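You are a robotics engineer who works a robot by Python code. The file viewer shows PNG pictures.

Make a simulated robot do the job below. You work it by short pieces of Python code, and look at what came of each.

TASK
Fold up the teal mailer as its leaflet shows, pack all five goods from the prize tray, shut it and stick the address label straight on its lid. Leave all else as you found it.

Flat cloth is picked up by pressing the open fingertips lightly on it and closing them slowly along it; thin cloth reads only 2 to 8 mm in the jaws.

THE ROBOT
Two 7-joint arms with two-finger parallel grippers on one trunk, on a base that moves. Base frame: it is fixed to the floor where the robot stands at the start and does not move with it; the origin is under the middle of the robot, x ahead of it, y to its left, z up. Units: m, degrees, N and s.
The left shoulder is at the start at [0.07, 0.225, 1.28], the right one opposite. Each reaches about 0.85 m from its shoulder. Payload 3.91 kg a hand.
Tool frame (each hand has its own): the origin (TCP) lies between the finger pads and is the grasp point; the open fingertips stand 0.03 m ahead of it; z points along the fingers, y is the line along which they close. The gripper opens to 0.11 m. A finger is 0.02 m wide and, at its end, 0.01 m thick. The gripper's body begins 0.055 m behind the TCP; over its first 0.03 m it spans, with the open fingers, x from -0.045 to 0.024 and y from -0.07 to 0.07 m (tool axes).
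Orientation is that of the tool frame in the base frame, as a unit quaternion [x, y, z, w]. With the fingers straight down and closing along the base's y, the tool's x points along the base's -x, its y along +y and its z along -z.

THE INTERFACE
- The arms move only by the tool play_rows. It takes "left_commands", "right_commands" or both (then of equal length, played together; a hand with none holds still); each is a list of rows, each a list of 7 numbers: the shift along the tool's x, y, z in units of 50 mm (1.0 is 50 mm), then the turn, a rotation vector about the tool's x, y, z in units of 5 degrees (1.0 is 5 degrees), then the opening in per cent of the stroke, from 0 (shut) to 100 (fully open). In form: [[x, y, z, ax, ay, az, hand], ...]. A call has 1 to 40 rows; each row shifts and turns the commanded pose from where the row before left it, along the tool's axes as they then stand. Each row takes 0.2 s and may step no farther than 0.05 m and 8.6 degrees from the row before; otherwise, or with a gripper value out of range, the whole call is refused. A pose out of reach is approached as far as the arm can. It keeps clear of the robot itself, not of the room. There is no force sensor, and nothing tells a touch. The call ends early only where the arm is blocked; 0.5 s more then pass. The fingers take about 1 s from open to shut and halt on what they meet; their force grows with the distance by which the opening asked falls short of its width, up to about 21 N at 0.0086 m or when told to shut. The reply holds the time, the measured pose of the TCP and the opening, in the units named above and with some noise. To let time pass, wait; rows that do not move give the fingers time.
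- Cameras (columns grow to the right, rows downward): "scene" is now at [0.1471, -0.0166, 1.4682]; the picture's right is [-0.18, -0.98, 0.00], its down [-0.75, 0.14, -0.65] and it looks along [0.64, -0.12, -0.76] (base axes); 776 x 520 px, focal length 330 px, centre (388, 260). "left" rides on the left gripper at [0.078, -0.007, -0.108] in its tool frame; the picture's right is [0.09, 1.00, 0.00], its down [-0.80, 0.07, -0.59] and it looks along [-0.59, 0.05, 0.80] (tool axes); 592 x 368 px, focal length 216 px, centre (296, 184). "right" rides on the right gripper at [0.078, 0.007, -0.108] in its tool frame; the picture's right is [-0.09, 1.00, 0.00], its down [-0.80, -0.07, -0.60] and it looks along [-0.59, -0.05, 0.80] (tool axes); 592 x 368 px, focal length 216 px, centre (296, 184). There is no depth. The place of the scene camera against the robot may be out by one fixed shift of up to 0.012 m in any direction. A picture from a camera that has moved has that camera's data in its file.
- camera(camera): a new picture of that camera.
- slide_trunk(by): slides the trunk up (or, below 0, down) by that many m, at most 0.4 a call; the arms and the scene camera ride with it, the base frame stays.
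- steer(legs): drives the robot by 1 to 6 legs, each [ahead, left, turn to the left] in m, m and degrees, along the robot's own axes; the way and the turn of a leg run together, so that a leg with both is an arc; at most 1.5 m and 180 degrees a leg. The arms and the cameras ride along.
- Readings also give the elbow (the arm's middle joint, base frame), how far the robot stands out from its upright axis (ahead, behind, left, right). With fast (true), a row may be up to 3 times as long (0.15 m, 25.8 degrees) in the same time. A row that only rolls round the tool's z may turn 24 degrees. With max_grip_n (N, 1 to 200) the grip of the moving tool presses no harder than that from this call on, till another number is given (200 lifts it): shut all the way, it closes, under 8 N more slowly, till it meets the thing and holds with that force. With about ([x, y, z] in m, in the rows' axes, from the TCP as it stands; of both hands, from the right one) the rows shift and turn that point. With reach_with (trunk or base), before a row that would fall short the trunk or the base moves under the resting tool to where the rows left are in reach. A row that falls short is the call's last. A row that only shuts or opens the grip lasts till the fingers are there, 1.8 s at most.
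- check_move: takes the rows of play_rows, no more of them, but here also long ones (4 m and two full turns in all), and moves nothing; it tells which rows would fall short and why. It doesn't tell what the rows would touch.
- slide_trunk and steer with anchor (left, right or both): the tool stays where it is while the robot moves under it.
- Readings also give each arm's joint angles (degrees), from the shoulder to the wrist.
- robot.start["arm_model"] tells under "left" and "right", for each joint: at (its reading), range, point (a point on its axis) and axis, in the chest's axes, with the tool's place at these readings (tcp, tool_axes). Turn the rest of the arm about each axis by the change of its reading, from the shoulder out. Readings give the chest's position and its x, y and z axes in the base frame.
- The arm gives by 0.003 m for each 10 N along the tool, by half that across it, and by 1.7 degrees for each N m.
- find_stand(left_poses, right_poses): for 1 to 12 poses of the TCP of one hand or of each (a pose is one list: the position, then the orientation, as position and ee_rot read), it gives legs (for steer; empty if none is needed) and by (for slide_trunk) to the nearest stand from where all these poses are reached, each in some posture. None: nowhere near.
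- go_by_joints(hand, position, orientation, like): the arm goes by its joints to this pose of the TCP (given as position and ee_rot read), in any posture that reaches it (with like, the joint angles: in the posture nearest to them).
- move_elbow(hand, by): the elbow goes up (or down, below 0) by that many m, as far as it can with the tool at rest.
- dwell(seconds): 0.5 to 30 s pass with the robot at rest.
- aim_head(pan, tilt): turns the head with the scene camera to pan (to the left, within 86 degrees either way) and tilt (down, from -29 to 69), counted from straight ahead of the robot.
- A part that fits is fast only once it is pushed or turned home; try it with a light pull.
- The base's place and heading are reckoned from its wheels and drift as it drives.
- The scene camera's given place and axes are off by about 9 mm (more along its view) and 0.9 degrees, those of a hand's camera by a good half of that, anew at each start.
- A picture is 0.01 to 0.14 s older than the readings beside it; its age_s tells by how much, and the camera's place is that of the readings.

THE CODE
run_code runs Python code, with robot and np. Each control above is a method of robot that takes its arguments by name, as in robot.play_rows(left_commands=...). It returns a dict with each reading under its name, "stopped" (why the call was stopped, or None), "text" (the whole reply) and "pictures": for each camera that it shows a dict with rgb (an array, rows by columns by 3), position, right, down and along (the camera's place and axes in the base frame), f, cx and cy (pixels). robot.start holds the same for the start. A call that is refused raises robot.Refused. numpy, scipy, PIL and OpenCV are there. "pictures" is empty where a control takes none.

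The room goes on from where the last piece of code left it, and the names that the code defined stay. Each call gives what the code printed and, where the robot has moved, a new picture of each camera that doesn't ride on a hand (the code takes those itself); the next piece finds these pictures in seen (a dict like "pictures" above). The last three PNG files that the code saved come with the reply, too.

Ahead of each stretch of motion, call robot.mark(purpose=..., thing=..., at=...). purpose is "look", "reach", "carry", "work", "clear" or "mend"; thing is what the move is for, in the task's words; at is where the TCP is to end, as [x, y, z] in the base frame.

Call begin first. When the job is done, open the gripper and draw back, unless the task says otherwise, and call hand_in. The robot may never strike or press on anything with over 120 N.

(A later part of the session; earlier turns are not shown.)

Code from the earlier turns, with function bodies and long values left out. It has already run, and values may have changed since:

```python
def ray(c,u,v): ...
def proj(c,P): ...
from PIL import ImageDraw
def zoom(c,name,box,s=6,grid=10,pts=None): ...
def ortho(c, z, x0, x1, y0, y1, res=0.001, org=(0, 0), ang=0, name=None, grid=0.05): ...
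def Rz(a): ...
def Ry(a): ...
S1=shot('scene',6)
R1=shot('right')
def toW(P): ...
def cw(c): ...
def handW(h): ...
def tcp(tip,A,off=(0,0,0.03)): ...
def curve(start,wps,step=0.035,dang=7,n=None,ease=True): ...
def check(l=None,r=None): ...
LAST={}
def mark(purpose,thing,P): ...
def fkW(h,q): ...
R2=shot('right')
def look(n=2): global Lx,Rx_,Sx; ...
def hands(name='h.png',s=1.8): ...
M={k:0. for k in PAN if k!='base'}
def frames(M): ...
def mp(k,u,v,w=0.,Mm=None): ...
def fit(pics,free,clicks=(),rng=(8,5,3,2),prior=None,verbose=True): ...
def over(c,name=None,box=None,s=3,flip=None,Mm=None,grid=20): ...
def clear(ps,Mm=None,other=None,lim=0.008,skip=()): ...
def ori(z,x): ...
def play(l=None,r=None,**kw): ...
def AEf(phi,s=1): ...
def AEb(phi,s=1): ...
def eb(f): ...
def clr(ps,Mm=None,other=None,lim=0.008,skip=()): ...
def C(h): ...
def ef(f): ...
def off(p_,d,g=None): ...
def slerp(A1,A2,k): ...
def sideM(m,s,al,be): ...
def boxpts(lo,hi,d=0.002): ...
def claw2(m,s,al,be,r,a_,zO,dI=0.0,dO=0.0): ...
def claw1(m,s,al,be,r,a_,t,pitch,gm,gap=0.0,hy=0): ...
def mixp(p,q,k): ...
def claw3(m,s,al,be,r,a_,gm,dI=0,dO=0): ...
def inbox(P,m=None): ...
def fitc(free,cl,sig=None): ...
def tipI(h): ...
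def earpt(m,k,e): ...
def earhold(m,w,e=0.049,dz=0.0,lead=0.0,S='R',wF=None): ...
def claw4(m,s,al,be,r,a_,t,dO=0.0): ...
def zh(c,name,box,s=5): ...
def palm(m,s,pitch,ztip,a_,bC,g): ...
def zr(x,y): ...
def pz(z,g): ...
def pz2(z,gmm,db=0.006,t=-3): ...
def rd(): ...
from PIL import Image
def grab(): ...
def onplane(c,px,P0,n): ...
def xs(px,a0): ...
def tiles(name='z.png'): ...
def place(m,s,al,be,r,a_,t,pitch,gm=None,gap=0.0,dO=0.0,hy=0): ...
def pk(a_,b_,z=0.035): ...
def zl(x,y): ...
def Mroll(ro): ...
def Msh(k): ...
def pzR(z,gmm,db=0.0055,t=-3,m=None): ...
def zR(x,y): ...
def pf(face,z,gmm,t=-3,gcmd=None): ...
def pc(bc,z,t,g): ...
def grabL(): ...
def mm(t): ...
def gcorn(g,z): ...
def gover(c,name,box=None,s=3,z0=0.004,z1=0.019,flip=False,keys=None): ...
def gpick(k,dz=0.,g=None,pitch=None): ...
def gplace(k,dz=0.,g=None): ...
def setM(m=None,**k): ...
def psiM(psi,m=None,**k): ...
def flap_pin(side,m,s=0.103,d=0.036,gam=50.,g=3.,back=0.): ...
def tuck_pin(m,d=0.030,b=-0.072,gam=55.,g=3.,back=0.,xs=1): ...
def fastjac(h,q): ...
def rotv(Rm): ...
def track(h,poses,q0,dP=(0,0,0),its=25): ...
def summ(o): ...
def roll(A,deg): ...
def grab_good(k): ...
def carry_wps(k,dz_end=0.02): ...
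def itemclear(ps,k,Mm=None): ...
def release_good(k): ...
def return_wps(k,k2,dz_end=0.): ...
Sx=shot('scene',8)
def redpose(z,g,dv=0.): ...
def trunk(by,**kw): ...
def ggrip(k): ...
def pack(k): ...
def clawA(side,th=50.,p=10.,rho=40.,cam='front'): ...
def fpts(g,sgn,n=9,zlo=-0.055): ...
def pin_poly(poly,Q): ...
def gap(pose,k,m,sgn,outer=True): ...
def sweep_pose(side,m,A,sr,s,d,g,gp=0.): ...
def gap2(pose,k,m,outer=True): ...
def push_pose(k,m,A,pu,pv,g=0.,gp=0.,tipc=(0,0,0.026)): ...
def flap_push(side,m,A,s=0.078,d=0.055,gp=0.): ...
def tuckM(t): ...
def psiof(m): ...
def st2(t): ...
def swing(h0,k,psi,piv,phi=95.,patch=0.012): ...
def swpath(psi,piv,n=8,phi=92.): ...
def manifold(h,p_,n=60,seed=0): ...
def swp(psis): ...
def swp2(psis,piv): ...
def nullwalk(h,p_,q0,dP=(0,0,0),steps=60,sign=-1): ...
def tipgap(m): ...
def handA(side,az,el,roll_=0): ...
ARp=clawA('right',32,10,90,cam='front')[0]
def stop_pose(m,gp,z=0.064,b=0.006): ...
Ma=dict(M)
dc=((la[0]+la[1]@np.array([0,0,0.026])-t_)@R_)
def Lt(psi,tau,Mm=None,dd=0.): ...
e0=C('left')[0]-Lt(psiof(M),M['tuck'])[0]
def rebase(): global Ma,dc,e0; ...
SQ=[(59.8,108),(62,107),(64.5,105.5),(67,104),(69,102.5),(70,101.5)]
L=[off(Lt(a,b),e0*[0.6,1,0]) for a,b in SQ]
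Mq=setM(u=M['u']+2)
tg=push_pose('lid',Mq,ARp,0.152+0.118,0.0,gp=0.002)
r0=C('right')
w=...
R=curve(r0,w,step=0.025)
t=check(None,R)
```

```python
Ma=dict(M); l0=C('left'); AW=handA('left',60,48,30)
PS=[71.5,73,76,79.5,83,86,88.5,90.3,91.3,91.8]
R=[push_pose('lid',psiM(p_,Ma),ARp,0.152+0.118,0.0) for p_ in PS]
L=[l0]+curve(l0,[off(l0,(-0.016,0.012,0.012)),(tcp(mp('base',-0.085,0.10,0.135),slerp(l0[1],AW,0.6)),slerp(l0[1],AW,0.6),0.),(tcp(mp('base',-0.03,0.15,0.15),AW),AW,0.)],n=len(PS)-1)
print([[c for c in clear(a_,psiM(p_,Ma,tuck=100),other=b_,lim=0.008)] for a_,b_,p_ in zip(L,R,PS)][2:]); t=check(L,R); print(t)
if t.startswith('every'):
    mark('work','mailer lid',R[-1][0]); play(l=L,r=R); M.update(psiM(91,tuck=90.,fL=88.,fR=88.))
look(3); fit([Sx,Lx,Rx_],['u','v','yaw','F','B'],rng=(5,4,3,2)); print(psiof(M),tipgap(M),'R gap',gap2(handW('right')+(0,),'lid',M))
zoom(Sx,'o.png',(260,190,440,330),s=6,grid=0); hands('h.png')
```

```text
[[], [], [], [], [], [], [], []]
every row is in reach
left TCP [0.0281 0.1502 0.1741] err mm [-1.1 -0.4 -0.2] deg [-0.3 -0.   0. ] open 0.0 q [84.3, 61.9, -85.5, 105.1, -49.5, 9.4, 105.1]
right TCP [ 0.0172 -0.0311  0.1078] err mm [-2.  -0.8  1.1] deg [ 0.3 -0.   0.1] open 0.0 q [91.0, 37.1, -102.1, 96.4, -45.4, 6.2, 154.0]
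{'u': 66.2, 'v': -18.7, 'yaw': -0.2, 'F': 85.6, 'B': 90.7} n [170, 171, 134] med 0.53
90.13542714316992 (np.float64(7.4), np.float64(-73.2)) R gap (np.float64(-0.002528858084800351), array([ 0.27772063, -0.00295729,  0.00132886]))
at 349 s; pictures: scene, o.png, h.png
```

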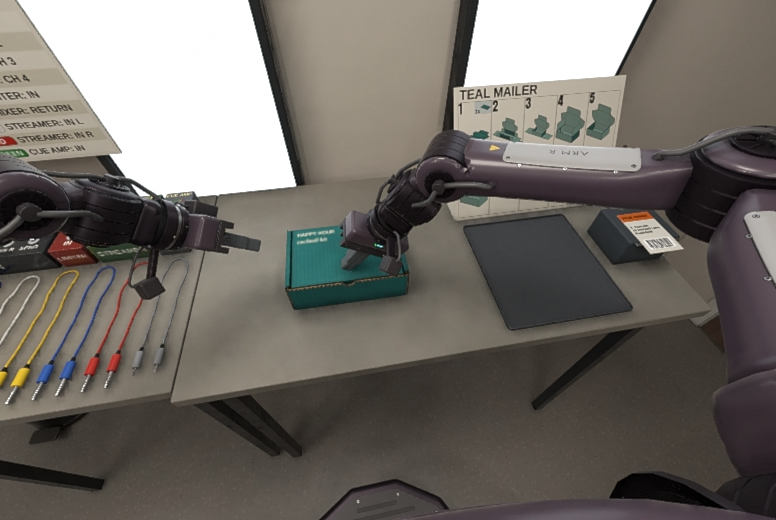

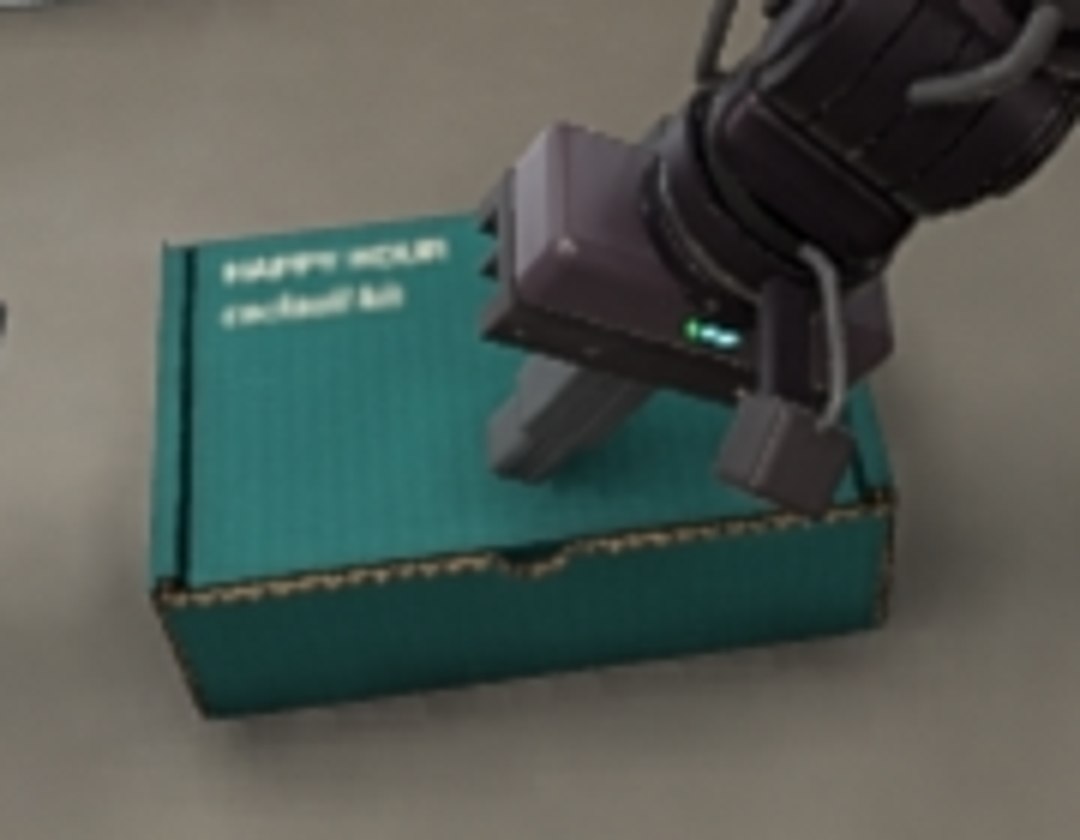

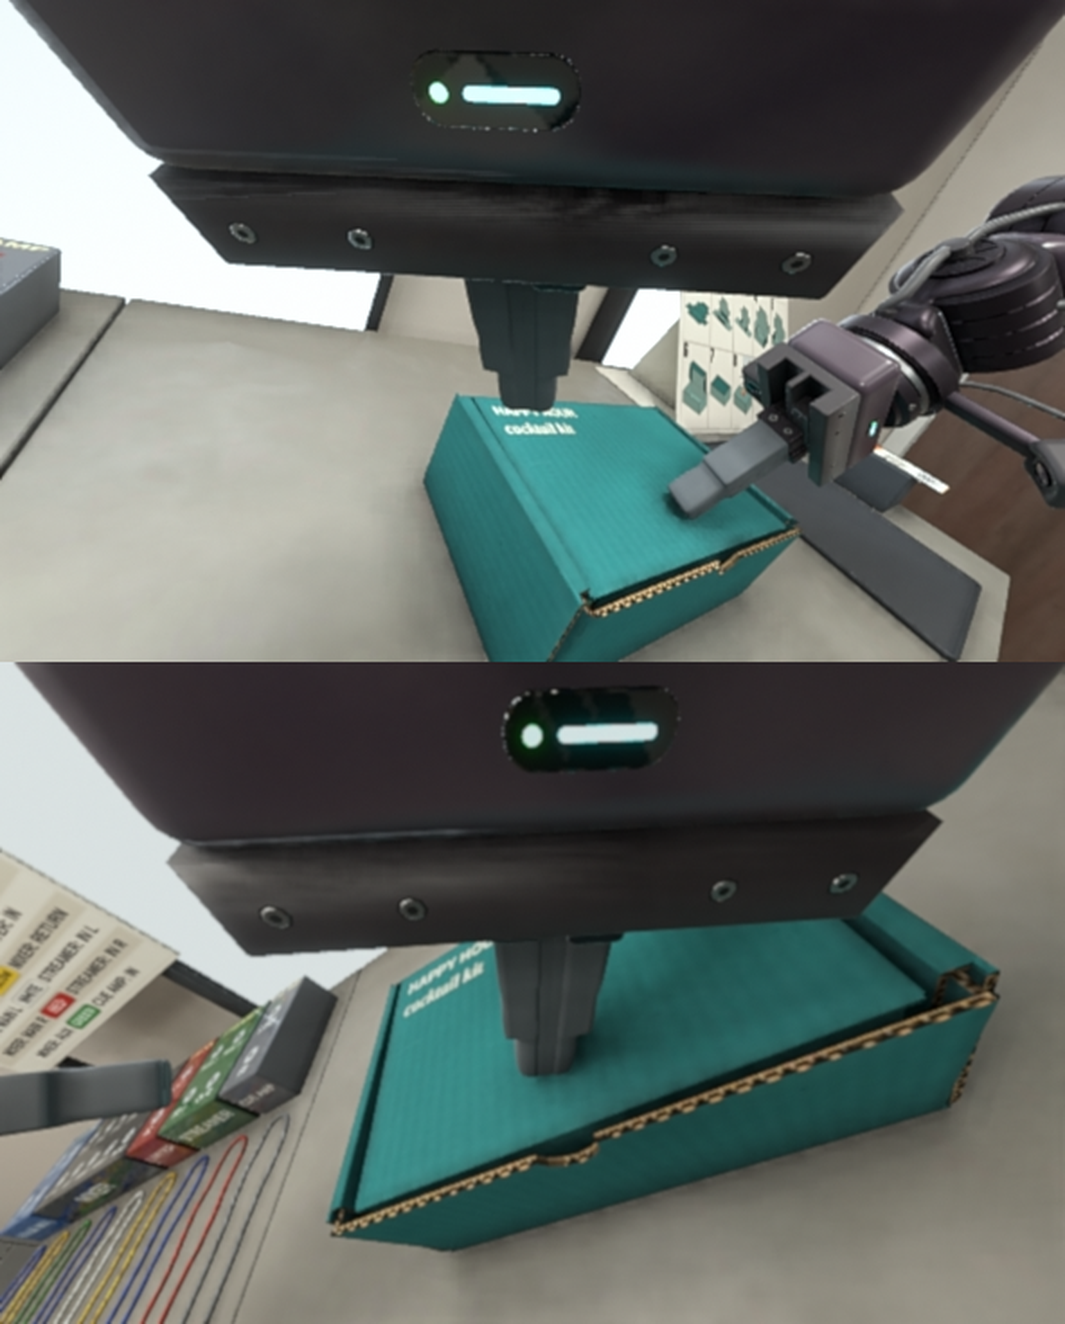

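```python
r0=C('right'); mark('clear','mailer lid',r0[0]+[0,0,0.014]); play(r=[off(r0,(0,0,0.003)),off(r0,(0,0,0.008)),off(r0,(0,0,0.014))])
look(8); Sl=Sx
fit([Sx,Lx,Rx_],['u','v','yaw','F','B'],rng=(4,3,2))
zh(Lx,'a.png',(440,400,960,736),s=4); zoom(Sx,'b.png',(505,135,625,215),s=10,grid=0); zoom(Sx,'c.png',(575,190,700,275),s=9,grid=10)
```

```text
left TCP [0.0283 0.1502 0.1741] err mm [-0.9 -0.3 -0.1] deg [-0.3 -0.1  0. ] open 0.0 q [84.2, 62.0, -85.5, 105.2, -49.4, 9.4, 105.1]
right TCP [ 0.0189 -0.0289  0.1204] err mm [-0.2  1.5 -0.3] deg [-0.   0.1  0.2] open 0.0 q [92.8, 37.0, -102.4, 96.7, -46.1, 7.1, 155.2]
{'u': 66.0, 'v': -17.7, 'yaw': -0.3, 'F': 86.2, 'B': 90.5} n [171, 168, 135] med 0.47
at 351 s; pictures: scene, a.png, b.png, c.png
```

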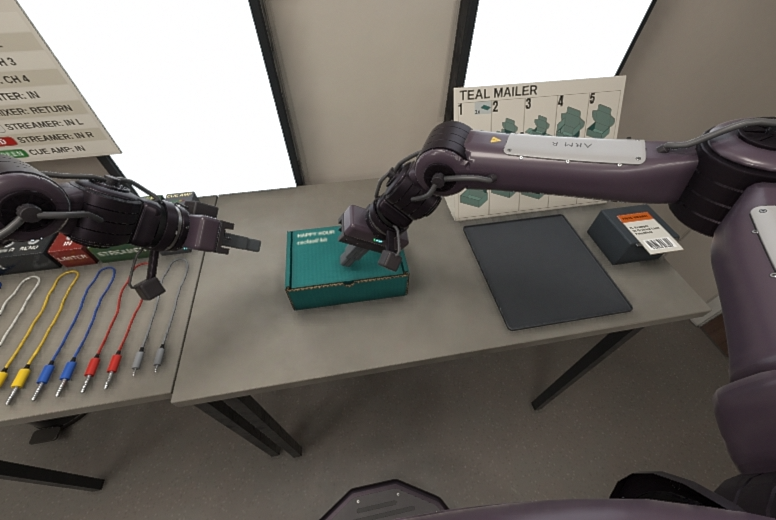

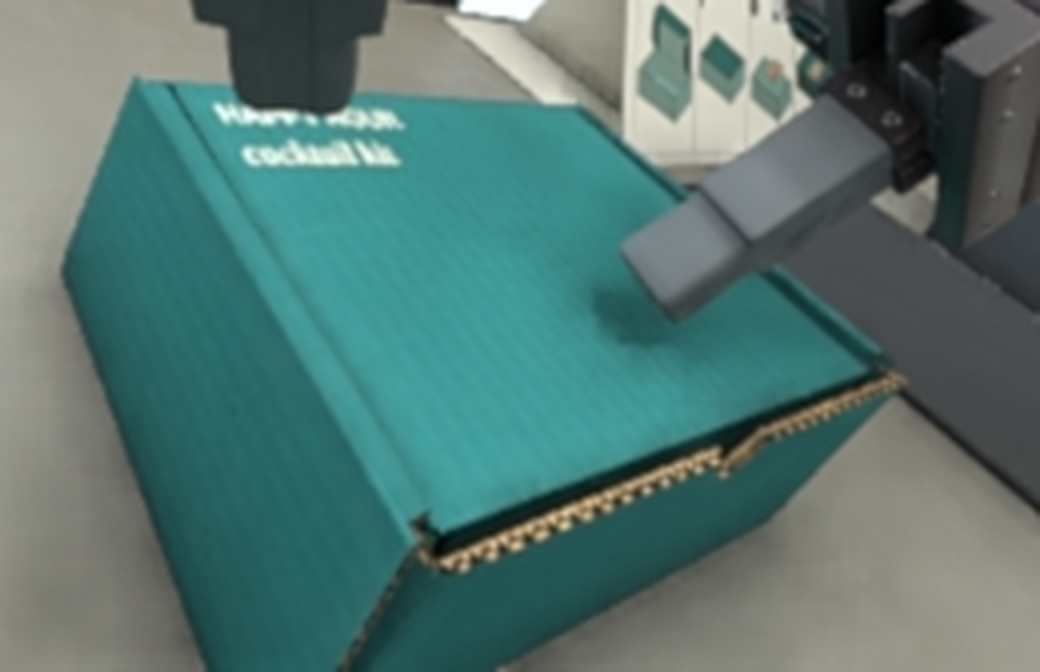

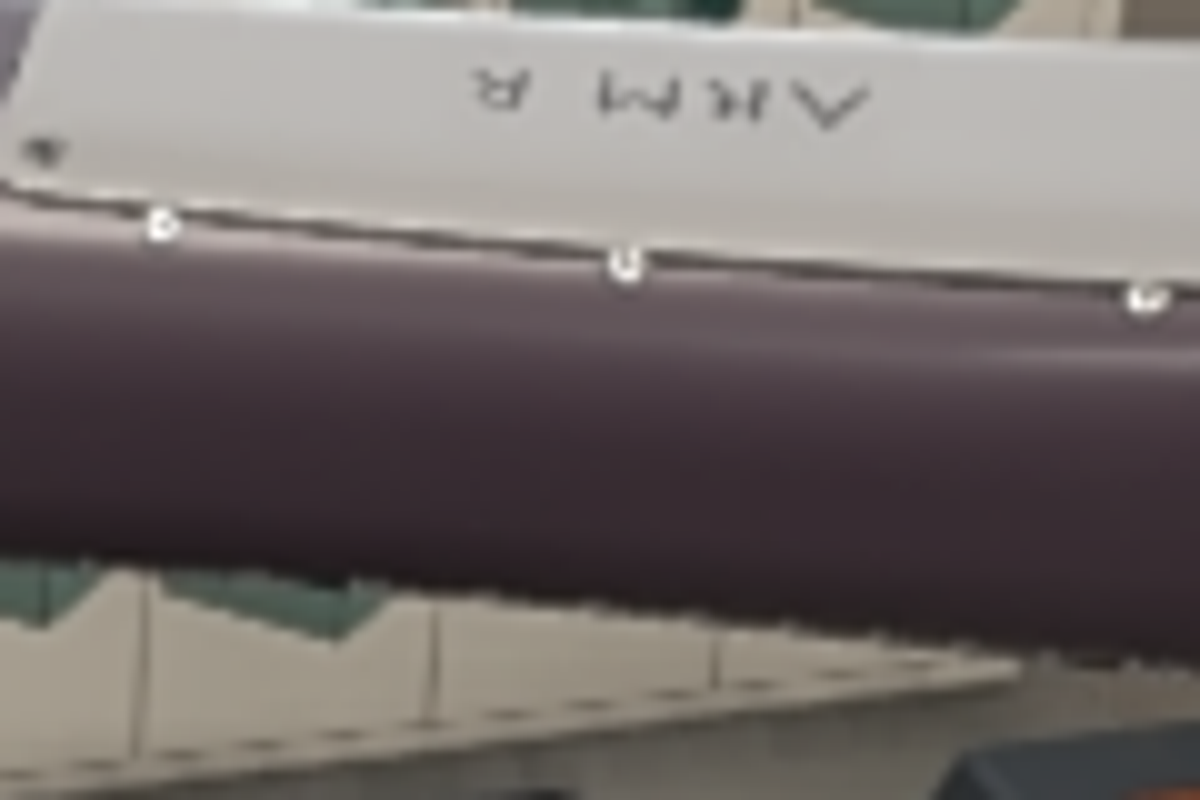

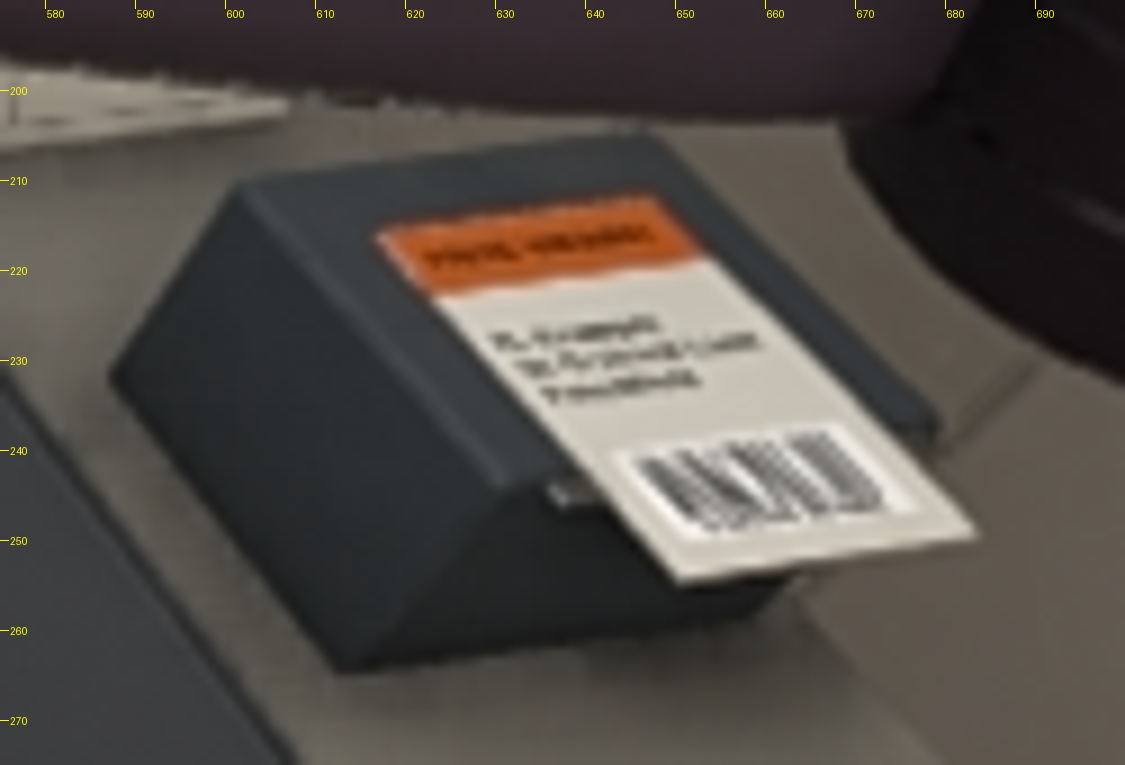

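```python
zoom(R2,'a.png',(180,80,280,175),s=10,grid=10); zoom(R1,'b.png',(135,110,265,215),s=8,grid=10)
im=Image.fromarray(np.clip(R2['rgb'],0,255).astype('uint8')).crop((220,175,370,225)).rotate(180).resize((1500,500),Image.LANCZOS)
im2=Image.fromarray(np.clip(S1['rgb'],0,255).astype('uint8')).crop((500,165,620,235)).resize((1200,700),Image.LANCZOS)
I=Image.new('RGB',(1500,1200)); I.paste(im,(0,0)); I.paste(im2,(0,500)); I.save('c.png')
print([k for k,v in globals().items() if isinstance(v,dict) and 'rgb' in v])
```

```text
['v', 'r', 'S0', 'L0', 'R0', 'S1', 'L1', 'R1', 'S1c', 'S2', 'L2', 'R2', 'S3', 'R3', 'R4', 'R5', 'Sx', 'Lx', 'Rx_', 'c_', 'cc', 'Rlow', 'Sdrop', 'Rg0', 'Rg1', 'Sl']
at 351 s; pictures: a.png, b.png, c.png
```

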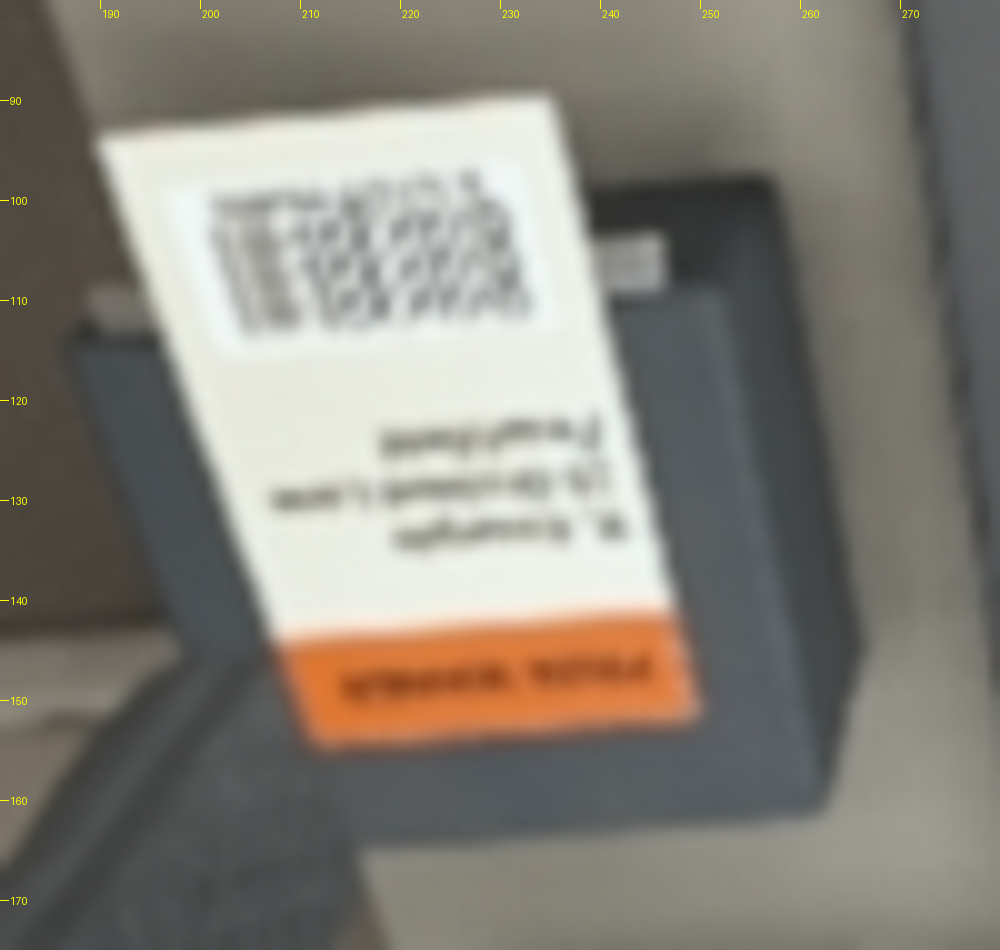

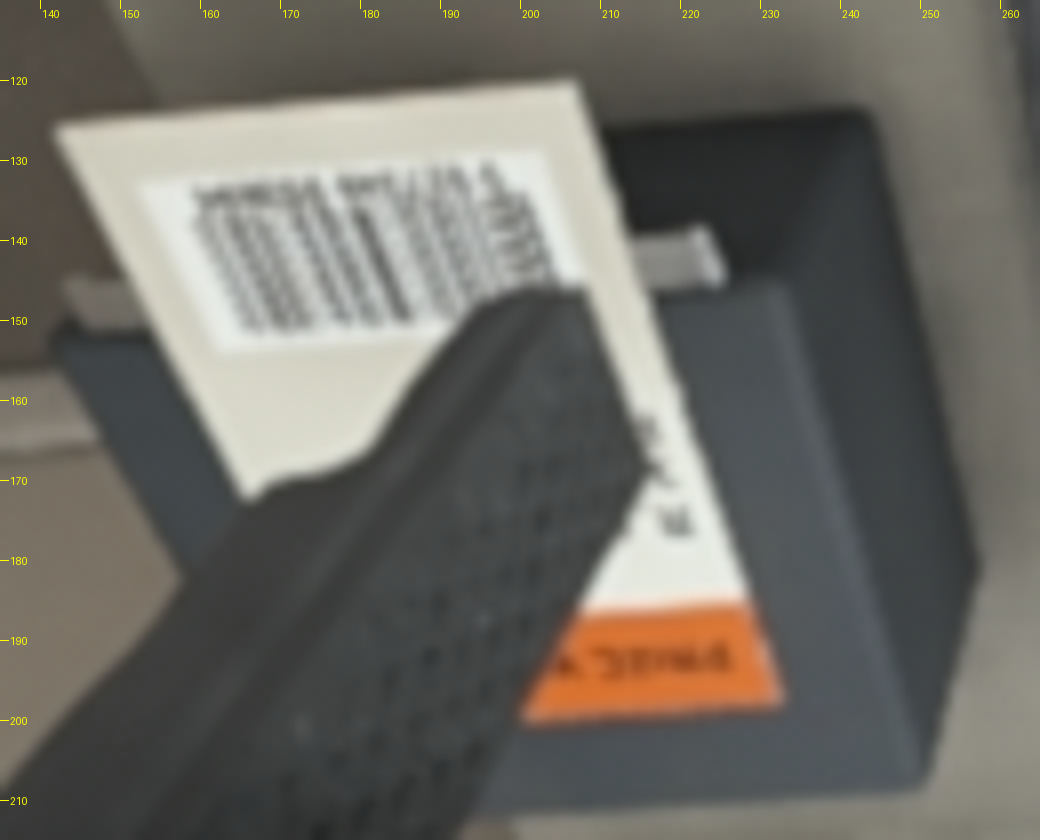

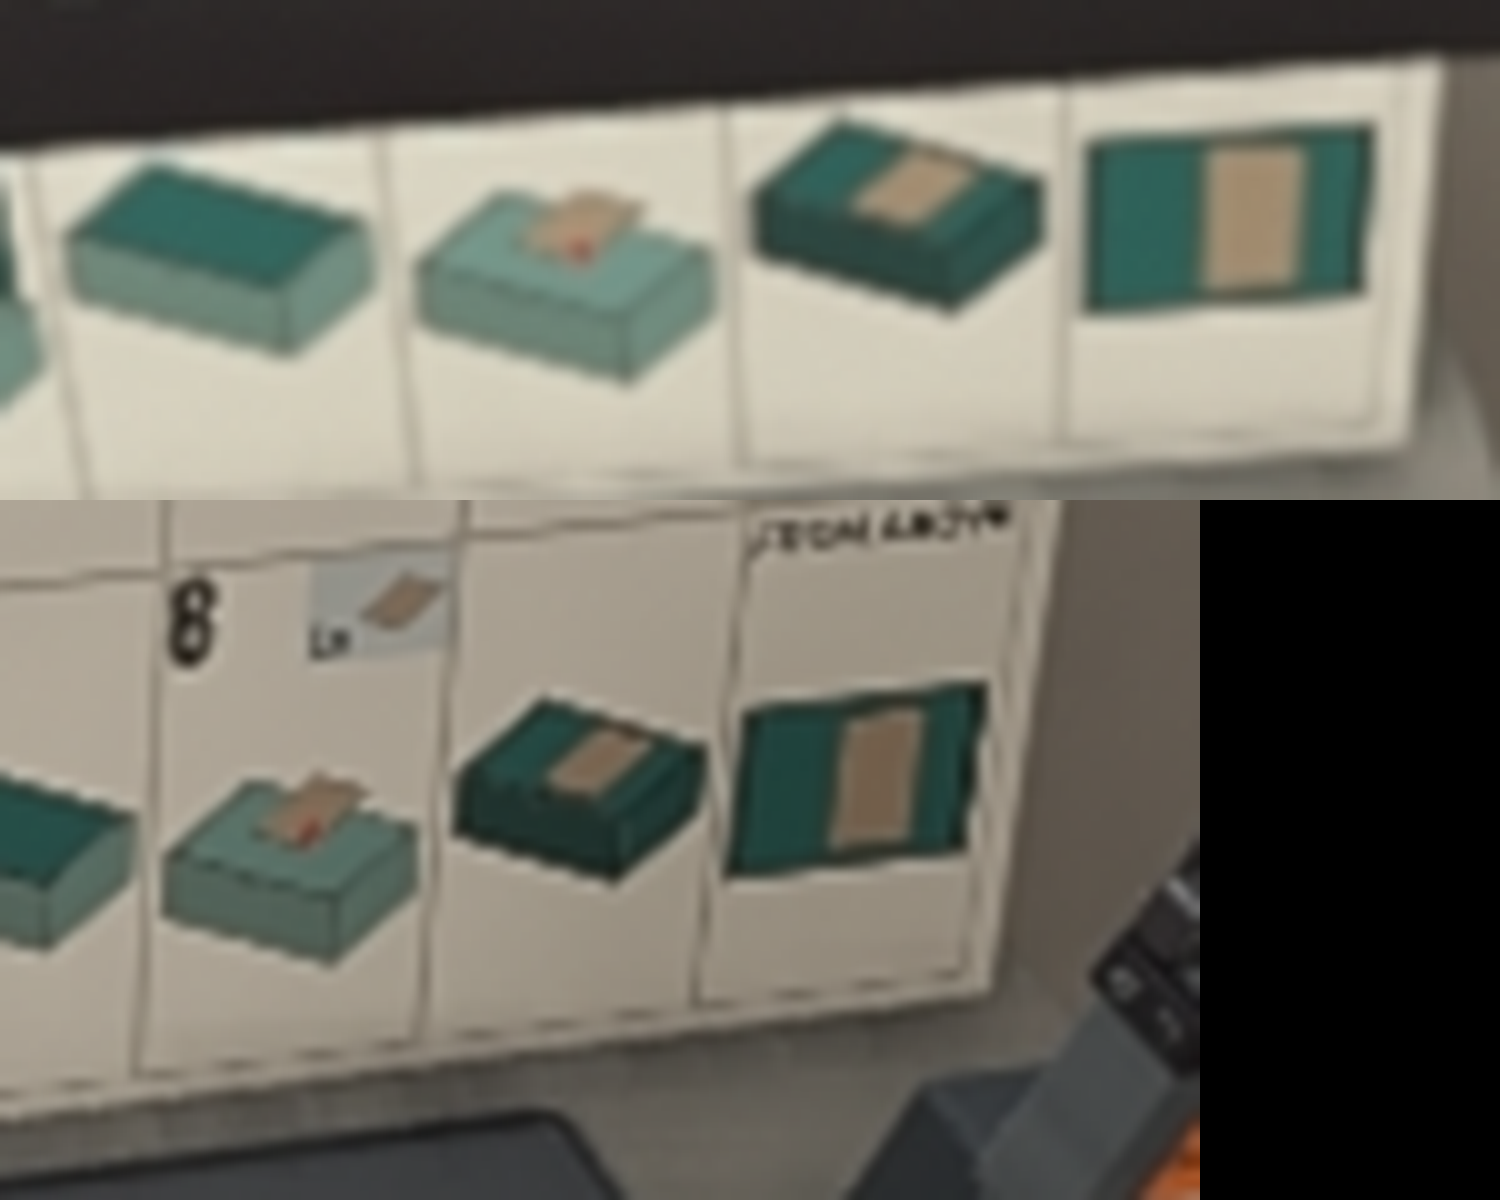

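```python
def triW(obs):
    A_=np.zeros((3,3)); b_=np.zeros(3); rs=[]
    for c,px in obs:
        o,d=ray(cw(c),*px); d=d/np.linalg.norm(d); Pm=np.eye(3)-np.outer(d,d); A_+=Pm; b_+=Pm@o; rs.append((o,Pm))
    X=np.linalg.solve(A_,b_); return X,[round(float(np.linalg.norm(Pm@(X-o))*1000),1) for o,Pm in rs]
obs={'FL':[(Sl,(650.4,254.9)),(R2,(235.3,89.3)),(R1,(207.2,119.9))],'FR':[(Sl,(683.9,249.6)),(R2,(189.3,94.0)),(R1,(141.5,125.6))],
'BL':[(Sl,(616.6,215.4)),(R2,(250.1,151.9)),(R1,(232.9,197.7))],'BR':[(Sl,(647.7,211.3)),(R2,(211.5,154.9))],
'barL':[(Sl,(637.0,245.5)),(R2,(246.3,103.4)),(R1,(223.3,138.1))],'topFL':[(Sl,(631,244)),(R2,(252,108.5)),(R1,(233,145))],'topBL':[(Sl,(601.5,210.5)),(R2,(262.3,161)),(R1,(250.5,208.5))]}
LB={}
for k,o in obs.items():
    X,e=triW(o); LB[k]=X; print(k,X.round(4),e)
print('W',np.linalg.norm(LB['FL']-LB['FR']),np.linalg.norm(LB['BL']-LB['BR']),'L',np.linalg.norm(LB['FL']-LB['BL']),np.linalg.norm(LB['FR']-LB['BR']))
d=(LB['BL']+LB['BR']-LB['FL']-LB['FR']); print('yaw',np.degrees(np.arctan2(d[1],d[0])),'slope',np.degrees(np.arctan2(d[2],d[0])))
ortho(cw(Sl),0.081,-0.03,0.16,-0.15,0.12,0.00025,name='a.png',grid=0.02)
```

```text
FL [-0.0471 -0.6275  0.074 ] [0.4, 1.1, 0.8]
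FR [-0.0469 -0.7045  0.0745] [0.3, 1.1, 0.9]
BL [ 0.0676 -0.6276  0.0757] [0.9, 1.2, 1.8]
BR [ 0.0661 -0.7019  0.0793] [0.3, 0.3]
barL [-0.0237 -0.6139  0.0769] [1.8, 0.8, 2.5]
topFL [-0.0142 -0.6065  0.0747] [0.1, 1.0, 1.0]
topBL [ 0.0926 -0.6084  0.0719] [0.2, 0.9, 1.0]
W 0.07703543264809543 0.07434576093338598 L 0.11469673304018717 0.11307917322445776
yaw 0.6327298273573189 slope 1.6492154256397773
at 351 s; pictures: a.png
```

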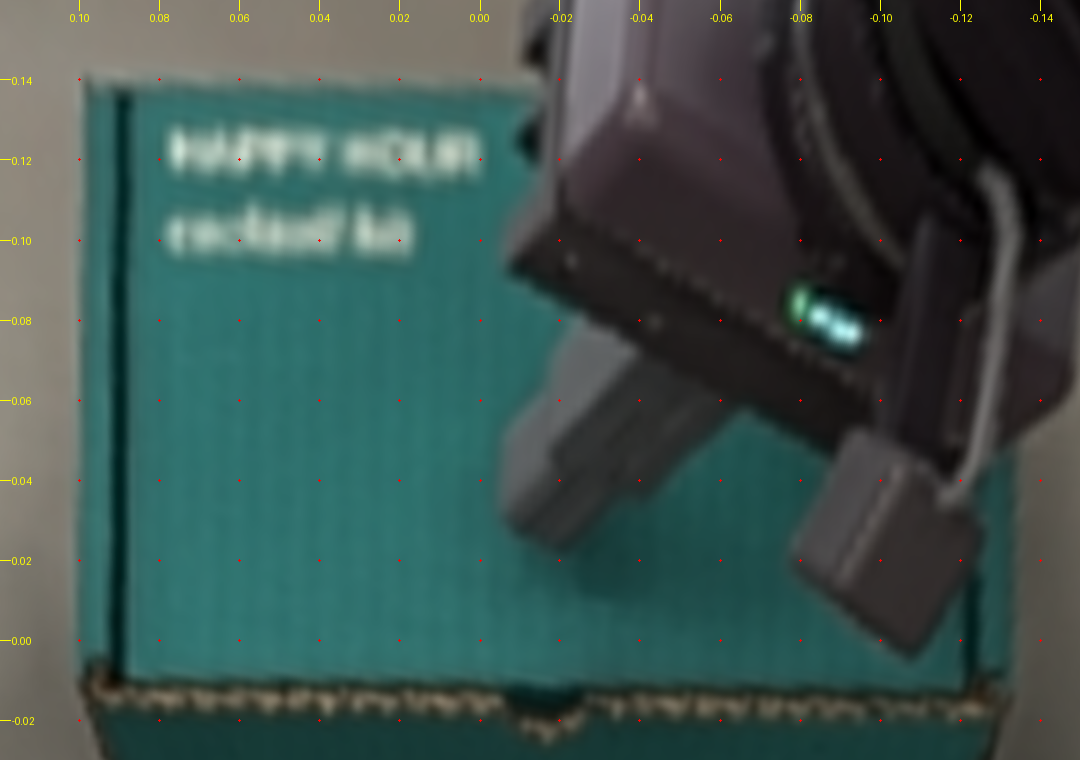

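```python
def labA(pitch,sg=1,yaw=0.):
    return Rz(yaw)@Ry(pitch)@ori((1,0,0),(0,sg,0))
print(labA(8).round(2))
for sg in(1,-1):
    for nm,tip,pt in(('pre',(-0.075,-0.666,0.08),3),('pick',(-0.028,-0.666,0.075),3),('put',(0.03,-0.041,0.096),8)):
        A=labA(pt,sg); print(sg,nm)
        for q,e in manifold('right',(tcp(tip,A),A,0),120)[::2]: print('    ',q.tolist(),e.tolist())
```

```text
[[ 0.    0.14  0.99]
 [ 1.    0.    0.  ]
 [ 0.    0.99 -0.14]]
1 pre
     [7, 27, 81, 58, -81, -5, 85] [-0.41, -0.39, 0.13]
     [156, 143, -132, 71, -40, 32, 117] [-0.53, -0.43, 0.17]
     [144, 136, -143, 75, -15, 37, 136] [-0.56, -0.45, 0.21]
     [54, 29, 108, 60, 77, -114, -92] [-0.25, -0.39, 0.23]
     [67, 25, 123, 75, 17, -106, -46] [-0.21, -0.37, 0.27]
     [-49, 62, 16, 73, 31, 34, 169] [-0.54, -0.5, 0.29]
     [71, 28, 135, 74, -24, -106, -16] [-0.21, -0.38, 0.29]
     [148, 99, 147, 64, 66, 16, -164] [-0.46, -0.53, 0.33]
     [-13, 83, -57, 62, 70, 11, -161] [-0.45, -0.53, 0.34]
     [22, 84, -99, 60, 75, 5, -157] [-0.43, -0.53, 0.34]
1 pick
     [14, 28, 79, 50, -78, -10, 79] [-0.38, -0.39, 0.14]
     [24, 27, 94, 46, -84, -28, 71] [-0.35, -0.39, 0.15]
     [163, 139, -140, 66, -35, 31, 118] [-0.5, -0.44, 0.18]
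     [64, 30, 144, 58, -63, -99, 18] [-0.23, -0.39, 0.26]
     [-33, 66, 0, 67, 33, 31, 172] [-0.5, -0.51, 0.28]
     [66, 27, 119, 64, 46, -99, -71] [-0.21, -0.38, 0.28]
     [70, 26, 134, 68, -24, -99, -15] [-0.2, -0.37, 0.28]
     [-10, 78, -46, 60, 58, 18, -167] [-0.45, -0.52, 0.31]
     [34, 79, -107, 55, 69, 5, -156] [-0.41, -0.52, 0.32]
     [60, 74, -147, 51, 77, -8, -148] [-0.38, -0.52, 0.33]
1 put
     [-4, 5, -46, 106, 48, -15, 83] [-0.46, -0.25, 0.09]
     [21, 20, -75, 103, 71, -32, 99] [-0.34, -0.32, 0.12]
     [76, 13, -113, 100, -84, -100, -73] [-0.16, -0.28, 0.31]
     [90, 13, -130, 108, -35, -94, -106] [-0.15, -0.28, 0.37]
-1 pre
     [7, 27, 82, 57, -81, -6, -96] [-0.41, -0.39, 0.13]
     [151, 141, -135, 73, -32, 34, -57] [-0.54, -0.43, 0.19]
     [-39, 47, 34, 75, -7, 38, -39] [-0.56, -0.46, 0.23]
     [-46, 55, 25, 75, 15, 37, -23] [-0.55, -0.48, 0.26]
     [70, 34, 147, 67, -56, -109, -172] [-0.22, -0.41, 0.29]
     [-50, 65, 12, 72, 37, 33, -7] [-0.53, -0.51, 0.29]
     [-21, 82, -47, 63, 68, 13, 18] [-0.45, -0.53, 0.33]
     [51, 82, -135, 58, 79, -2, 26] [-0.41, -0.53, 0.34]
     [170, 97, 119, 62, 71, 10, 20] [-0.45, -0.53, 0.34]
-1 pick
     [14, 28, 79, 50, -78, -10, -101] [-0.38, -0.39, 0.14]
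     [23, 27, 94, 47, -84, -28, -108] [-0.35, -0.39, 0.15]
     [158, 136, -145, 68, -25, 33, -54] [-0.51, -0.45, 0.19]
     [-29, 51, 25, 70, -4, 36, -37] [-0.52, -0.47, 0.22]
     [-33, 59, 13, 69, 17, 35, -21] [-0.51, -0.49, 0.25]
     [63, 37, 120, 49, 81, -95, 75] [-0.25, -0.42, 0.27]
     [69, 26, 136, 67, -33, -99, 172] [-0.21, -0.38, 0.28]
     [-33, 67, -2, 66, 35, 31, -6] [-0.49, -0.51, 0.28]
     [170, 102, 134, 60, 58, 18, 13] [-0.45, -0.52, 0.31]
     [0, 79, -60, 59, 61, 15, 16] [-0.44, -0.52, 0.32]
-1 put
     [-4, 5, -46, 106, 48, -15, -97] [-0.46, -0.25, 0.09]
     [16, 19, -69, 104, 68, -28, -83] [-0.36, -0.31, 0.11]
     [76, 13, -113, 100, -84, -101, 107] [-0.16, -0.28, 0.31]
     [93, 12, -136, 109, -14, -93, 59] [-0.15, -0.28, 0.39]
at 351 s; pictures: none, as the robot has not moved
```

```python
def lp(tip,pt,g,yaw=0.): A=labA(pt,-1,yaw); return (tcp(tip,A),A,float(g))
r0=C('right'); pre=lp((-0.068,-0.666,0.078),3,22)
A1=slerp(r0[1],pre[1],0.3); A2=slerp(r0[1],pre[1],0.65); A3=slerp(r0[1],pre[1],0.93)
w=[off(r0,(-0.005,-0.025,0.03)),(np.array([-0.04,-0.25,0.19]),A1,10.),(np.array([-0.105,-0.50,0.17]),A2,22.),(np.array([-0.118,-0.64,0.105]),A3,22.),pre]
R=curve(r0,w,step=0.04,dang=8); print(len(R)); clr(R,lim=0.008); print(check(None,R))
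rest=[lp((-0.028,-0.666,0.075),3,22),lp((-0.035,-0.666,0.12),3,0),lp((-0.03,-0.45,0.14),4,0),lp((-0.01,-0.25,0.14),6,0),lp((0.02,-0.08,0.125),8,0),lp((0.03,-0.041,0.096),8,0),lp((-0.01,-0.041,0.1),8,0)]
print(check(None,R[::2]+[R[-1]]+rest))
o=track('right',R+curve(pre,rest,step=0.05),LAST['right_joint angles'],its=15); print(summ(o)); print([x[0].round().astype(int).tolist() for x in o[::4]])
for x in o[::4]: print(fkW('right',x[0])[2][[3,4,5]].round(2).tolist())
```

```text
23
every row is in reach
right hand would fall short: row 16, 17, 18, 19, 20 (row 16: joint 2, 3 at its end (1 is at the shoulder); short by 0.031 m and 0.0 degrees; another posture of the arm reaches the last pose; with reach_with the robot looks for a place from which the rows are in reach)
err 6.0 margin [18, 18, 20, 24, 23, 21, 19, 18, 15, 13, 11, 10, 11, 13, 16, 20, 21, 24, 18, 7, 0, 8, 6, 9, 13, 15, 19, 21, 24, 25, 26, 26, 25, 24, 20, 18, 17, 16, 14, 13, 13, 15, 17, 20, 21, 21, 22] sv 0.032
[[91, 38, -99, 97, -49, 7, 154], [101, 53, -99, 111, -60, 2, 143], [112, 79, -107, 128, -66, -13, 113], [103, 116, -106, 133, -45, -21, 56], [89, 126, -116, 118, 0, -1, 11], [78, 95, -147, 76, 64, 9, 17], [38, 79, -113, 55, 71, 4, 25], [40, 95, -102, 83, 60, 7, 10], [39, 96, -100, 116, 58, -10, -17], [35, 78, -95, 127, 65, -27, -42], [21, 45, -75, 122, 71, -35, -74], [8, 15, -61, 105, 62, -23, -88]]
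[[-0.2, -0.4, 0.39], [-0.04, -0.17, 0.35], [-0.01, -0.14, 0.29]]
[[-0.25, -0.46, 0.42], [-0.08, -0.23, 0.41], [-0.06, -0.2, 0.35]]
[[-0.37, -0.52, 0.41], [-0.17, -0.32, 0.42], [-0.15, -0.3, 0.35]]
[[-0.55, -0.51, 0.36], [-0.28, -0.44, 0.36], [-0.23, -0.42, 0.31]]
[[-0.61, -0.49, 0.38], [-0.35, -0.53, 0.26], [-0.28, -0.54, 0.23]]
[[-0.47, -0.53, 0.38], [-0.37, -0.63, 0.12], [-0.3, -0.65, 0.12]]
[[-0.41, -0.52, 0.33], [-0.33, -0.66, 0.09], [-0.25, -0.67, 0.09]]
[[-0.45, -0.53, 0.39], [-0.33, -0.61, 0.15], [-0.25, -0.62, 0.15]]
[[-0.46, -0.53, 0.4], [-0.32, -0.46, 0.16], [-0.25, -0.44, 0.16]]
[[-0.4, -0.52, 0.32], [-0.3, -0.32, 0.15], [-0.23, -0.3, 0.16]]
[[-0.36, -0.43, 0.18], [-0.28, -0.16, 0.13], [-0.21, -0.15, 0.16]]
[[-0.4, -0.29, 0.1], [-0.26, -0.04, 0.11], [-0.19, -0.04, 0.13]]
at 351 s; pictures: scene
```

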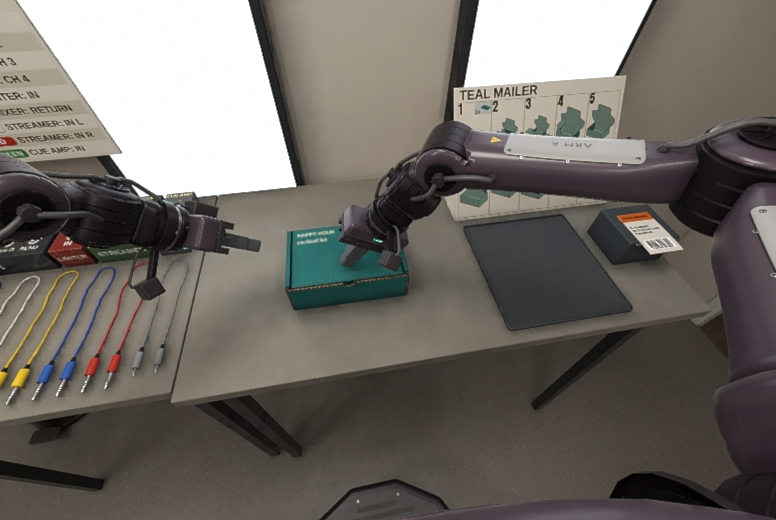

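```python
mark('reach','address label',rest[0][0]); play(r=R); print(toW(np.array(LAST['right_elbow'])).round(3),LAST['stands out'])
look(4)
def lover(c,name,box=None,s=3,rot=0,Q=None):
    cc=cw(c); H,W_=c['rgb'].shape[:2]; box=box or (0,0,W_,H)
    im=Image.fromarray(np.clip(c['rgb'],0,255).astype(np.uint8)).crop(box); im=im.resize((int(im.width*s),int(im.height*s)),Image.BICUBIC); d=ImageDraw.Draw(im)
    q=(proj(cc,np.array(Q if Q is not None else [LB[k] for k in('FL','FR','BR','BL')]))-box[:2])*s
    for x,y in q: d.ellipse([x-4,y-4,x+4,y+4],outline=(255,0,255))
    im.rotate(rot,expand=True).save(name)
lover(Rx_,'a.png',s=2.2,rot=90); print(check(None,rest))
```

```text
left TCP [0.0278 0.1474 0.1733] err mm [-1.3 -3.2 -1. ] deg [-0.2 -0.1  0.1] open 0.0 q [85.2, 61.8, -86.4, 104.8, -49.3, 9.8, 105.3]
right TCP [-0.0998 -0.6662  0.0761] err mm [-1.9 -0.2 -3.4] deg [0.2 0.3 0.2] open 0.0236 q [141.2, 132.7, -146.3, 75.6, -6.7, 37.2, -38.5]
[-0.557 -0.462  0.226] [0.583, 0.265, 0.548, 0.762]
right hand would fall short: row 3, 4, 5, 6, 7 (row 3: joint 2, 3 at its end (1 is at the shoulder); short by 0.032 m and 0.0 degrees; another posture of the arm reaches the last pose; with reach_with the robot looks for a place from which the rows are in reach)
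at 357 s; pictures: scene, a.png
```

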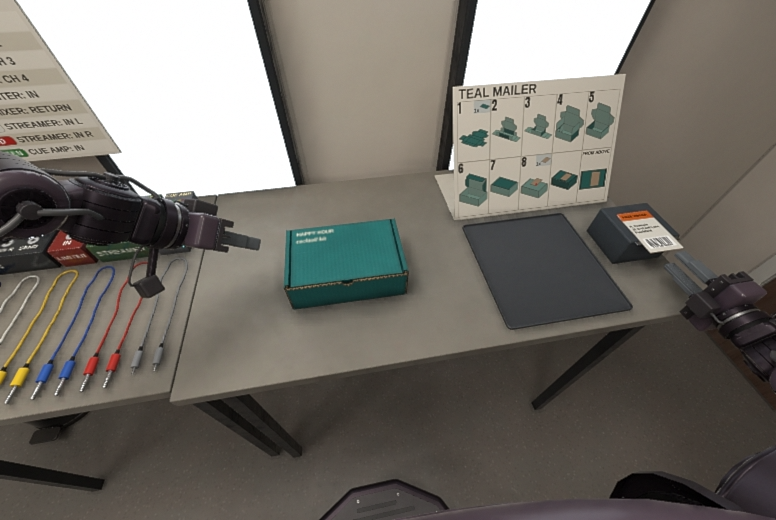

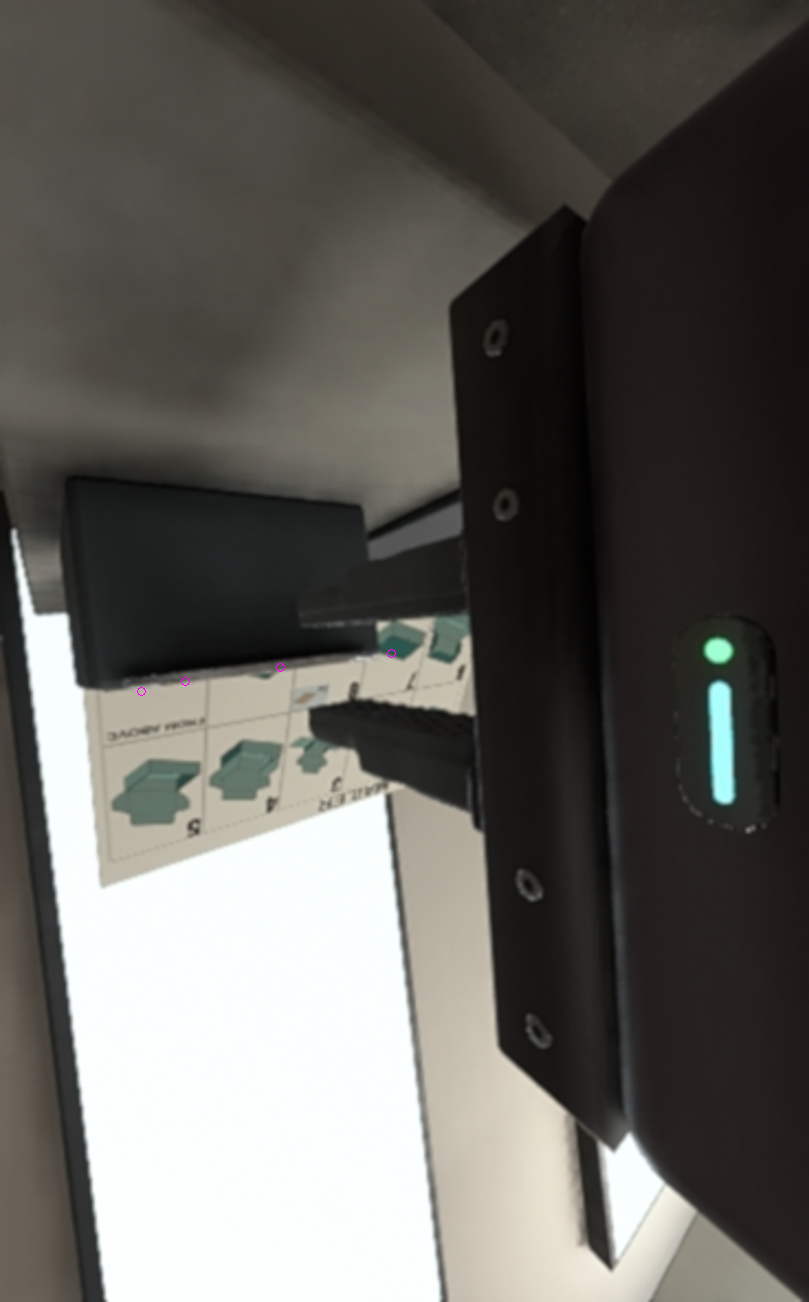

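```python
pick=lp((-0.028,-0.666,0.075),3,22); put=lp((0.03,-0.041,0.096),8,0); out=lp((-0.01,-0.041,0.1),8,0)
def tryp(w,show=True):
    P_=[pick]+curve(off(pick,(0,0,0),0),w+[put],step=0.05,dang=8)+[out]; t=check(None,P_)
    o=track('right',P_,LAST['right_joint angles'],its=12)
    print(len(P_),t[:230]); 
    if show: print('    ',summ(o)[:12],[x[0].round().astype(int).tolist() for x in o[::5]]+[o[-2][0].round().astype(int).tolist()])
    return P_
for z,u,pt in((0.2,-0.03,3),(0.26,-0.03,3),(0.32,0.0,3),(0.2,0.04,3),(0.18,-0.03,30),(0.24,0.0,30)):
    print(z,u,pt,end=': '); tryp([lp((-0.035,-0.666,0.11),3,0),lp((u*0.5-0.015,-0.60,z),pt*0.7,0),lp((u,-0.42,z+0.01),pt,0),lp((0.02,-0.22,z*0.5+0.075),max(6,pt*0.4),0),lp((0.03,-0.06,0.125),8,0)])
```

```text
0.2 -0.03 3: 23 every row is in reach
     err 17.5 mar [[155, 133, -147, 70, -17, 34, -47], [137, 135, -132, 101, -15, 17, -34], [119, 126, -147, 132, 18, -11, -35], [64, 59, -116, 126, 76, -47, -52], [32, 23, -87, 104, 79, -41, -77], [28, 22, -83, 102, 76, -37, -78]]
0.26 -0.03 3: 25 every row is in reach
     err 17.5 mar [[155, 133, -147, 70, -17, 34, -47], [136, 131, -127, 96, -18, 19, -31], [111, 128, -125, 130, 5, -6, -21], [87, 78, -132, 135, 59, -44, -38], [41, 31, -93, 112, 83, -47, -77], [28, 22, -82, 102, 76, -37, -78]]
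0.32 0.0 3: 29 every row is in reach
     err 17.5 mar [[155, 133, -147, 70, -17, 34, -47], [140, 130, -129, 90, -20, 23, -34], [122, 125, -114, 114, -14, 5, -15], [110, 112, -121, 139, 5, -29, -14], [76, 58, -121, 131, 76, -55, -54], [33, 25, -87, 106, 80, -42, -78], [25, 21, -79, 102, 74, -35, -79]]
0.2 0.04 3: 23 right hand would fall short: row 10, 11, 12, 13, 14, 15, 16, 17, 18, 19, 20, 21, 22 (row 10: joint 2, 3 at its end (1 is at the shoulder); short by 0.023 m and 0.0 degrees; another posture of the arm reaches the last pose; with re
     err 110.6 ma [[155, 133, -147, 70, -17, 34, -47], [145, 132, -138, 96, -16, 15, -35], [134, 117, -147, 123, 18, -15, -30], [64, 59, -116, 126, 76, -47, -52], [32, 23, -87, 104, 79, -40, -77], [28, 22, -83, 102, 76, -37, -78]]
0.18 -0.03 30: 21 every row is in reach
     err 17.5 mar [[155, 133, -147, 70, -17, 34, -47], [126, 125, -122, 105, -29, 4, -23], [108, 111, -126, 137, -11, -32, -6], [61, 43, -114, 120, 84, -57, -62], [23, 22, -84, 108, 82, -33, -85], [31, 22, -86, 101, 78, -39, -76]]
0.24 0.0 30: 24 every row is in reach
     err 17.5 mar [[155, 133, -147, 70, -17, 34, -47], [130, 124, -120, 98, -29, 11, -25], [116, 111, -107, 127, -41, -17, 6], [88, 75, -126, 135, 42, -54, -26], [38, 26, -91, 107, 83, -45, -77], [29, 22, -84, 102, 77, -38, -77]]
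at 357 s; pictures: scene
```

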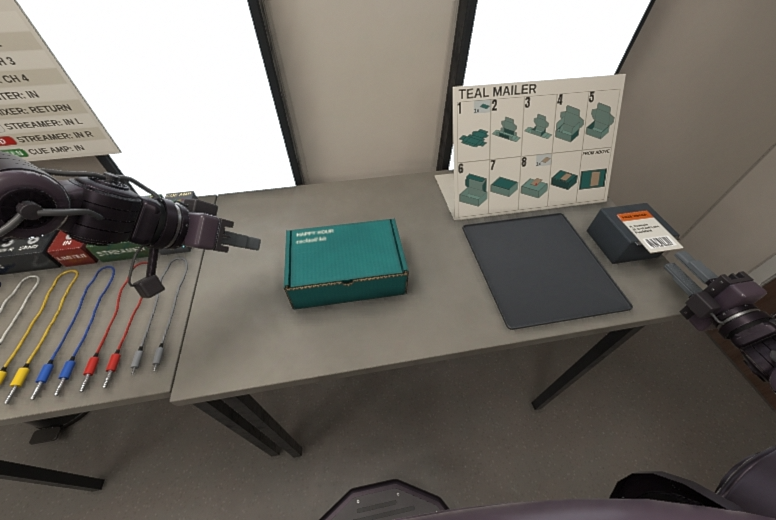

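```python
Q=[LB['FL'],LB['FR'],LB['FL']+[0,0,0.002],LB['FR']+[0,0,0.002],np.array([-0.0235,-0.614,0.075]),np.array([-0.0235,-0.718,0.075])]
lover(Rx_,'a.png',box=(255,20,345,215),s=7,rot=-90,Q=Q); zoom(Sx,'b.png',(620,215,740,320),s=8,grid=10)
P_,A_=handW('right'); print((P_+A_@[0,0,0.03]).round(4),cw(Rx_)['position'].round(4))
```

```text
[-0.0699 -0.6661  0.0744] [-0.2031 -0.737   0.0711]
at 357 s; pictures: a.png, b.png
```

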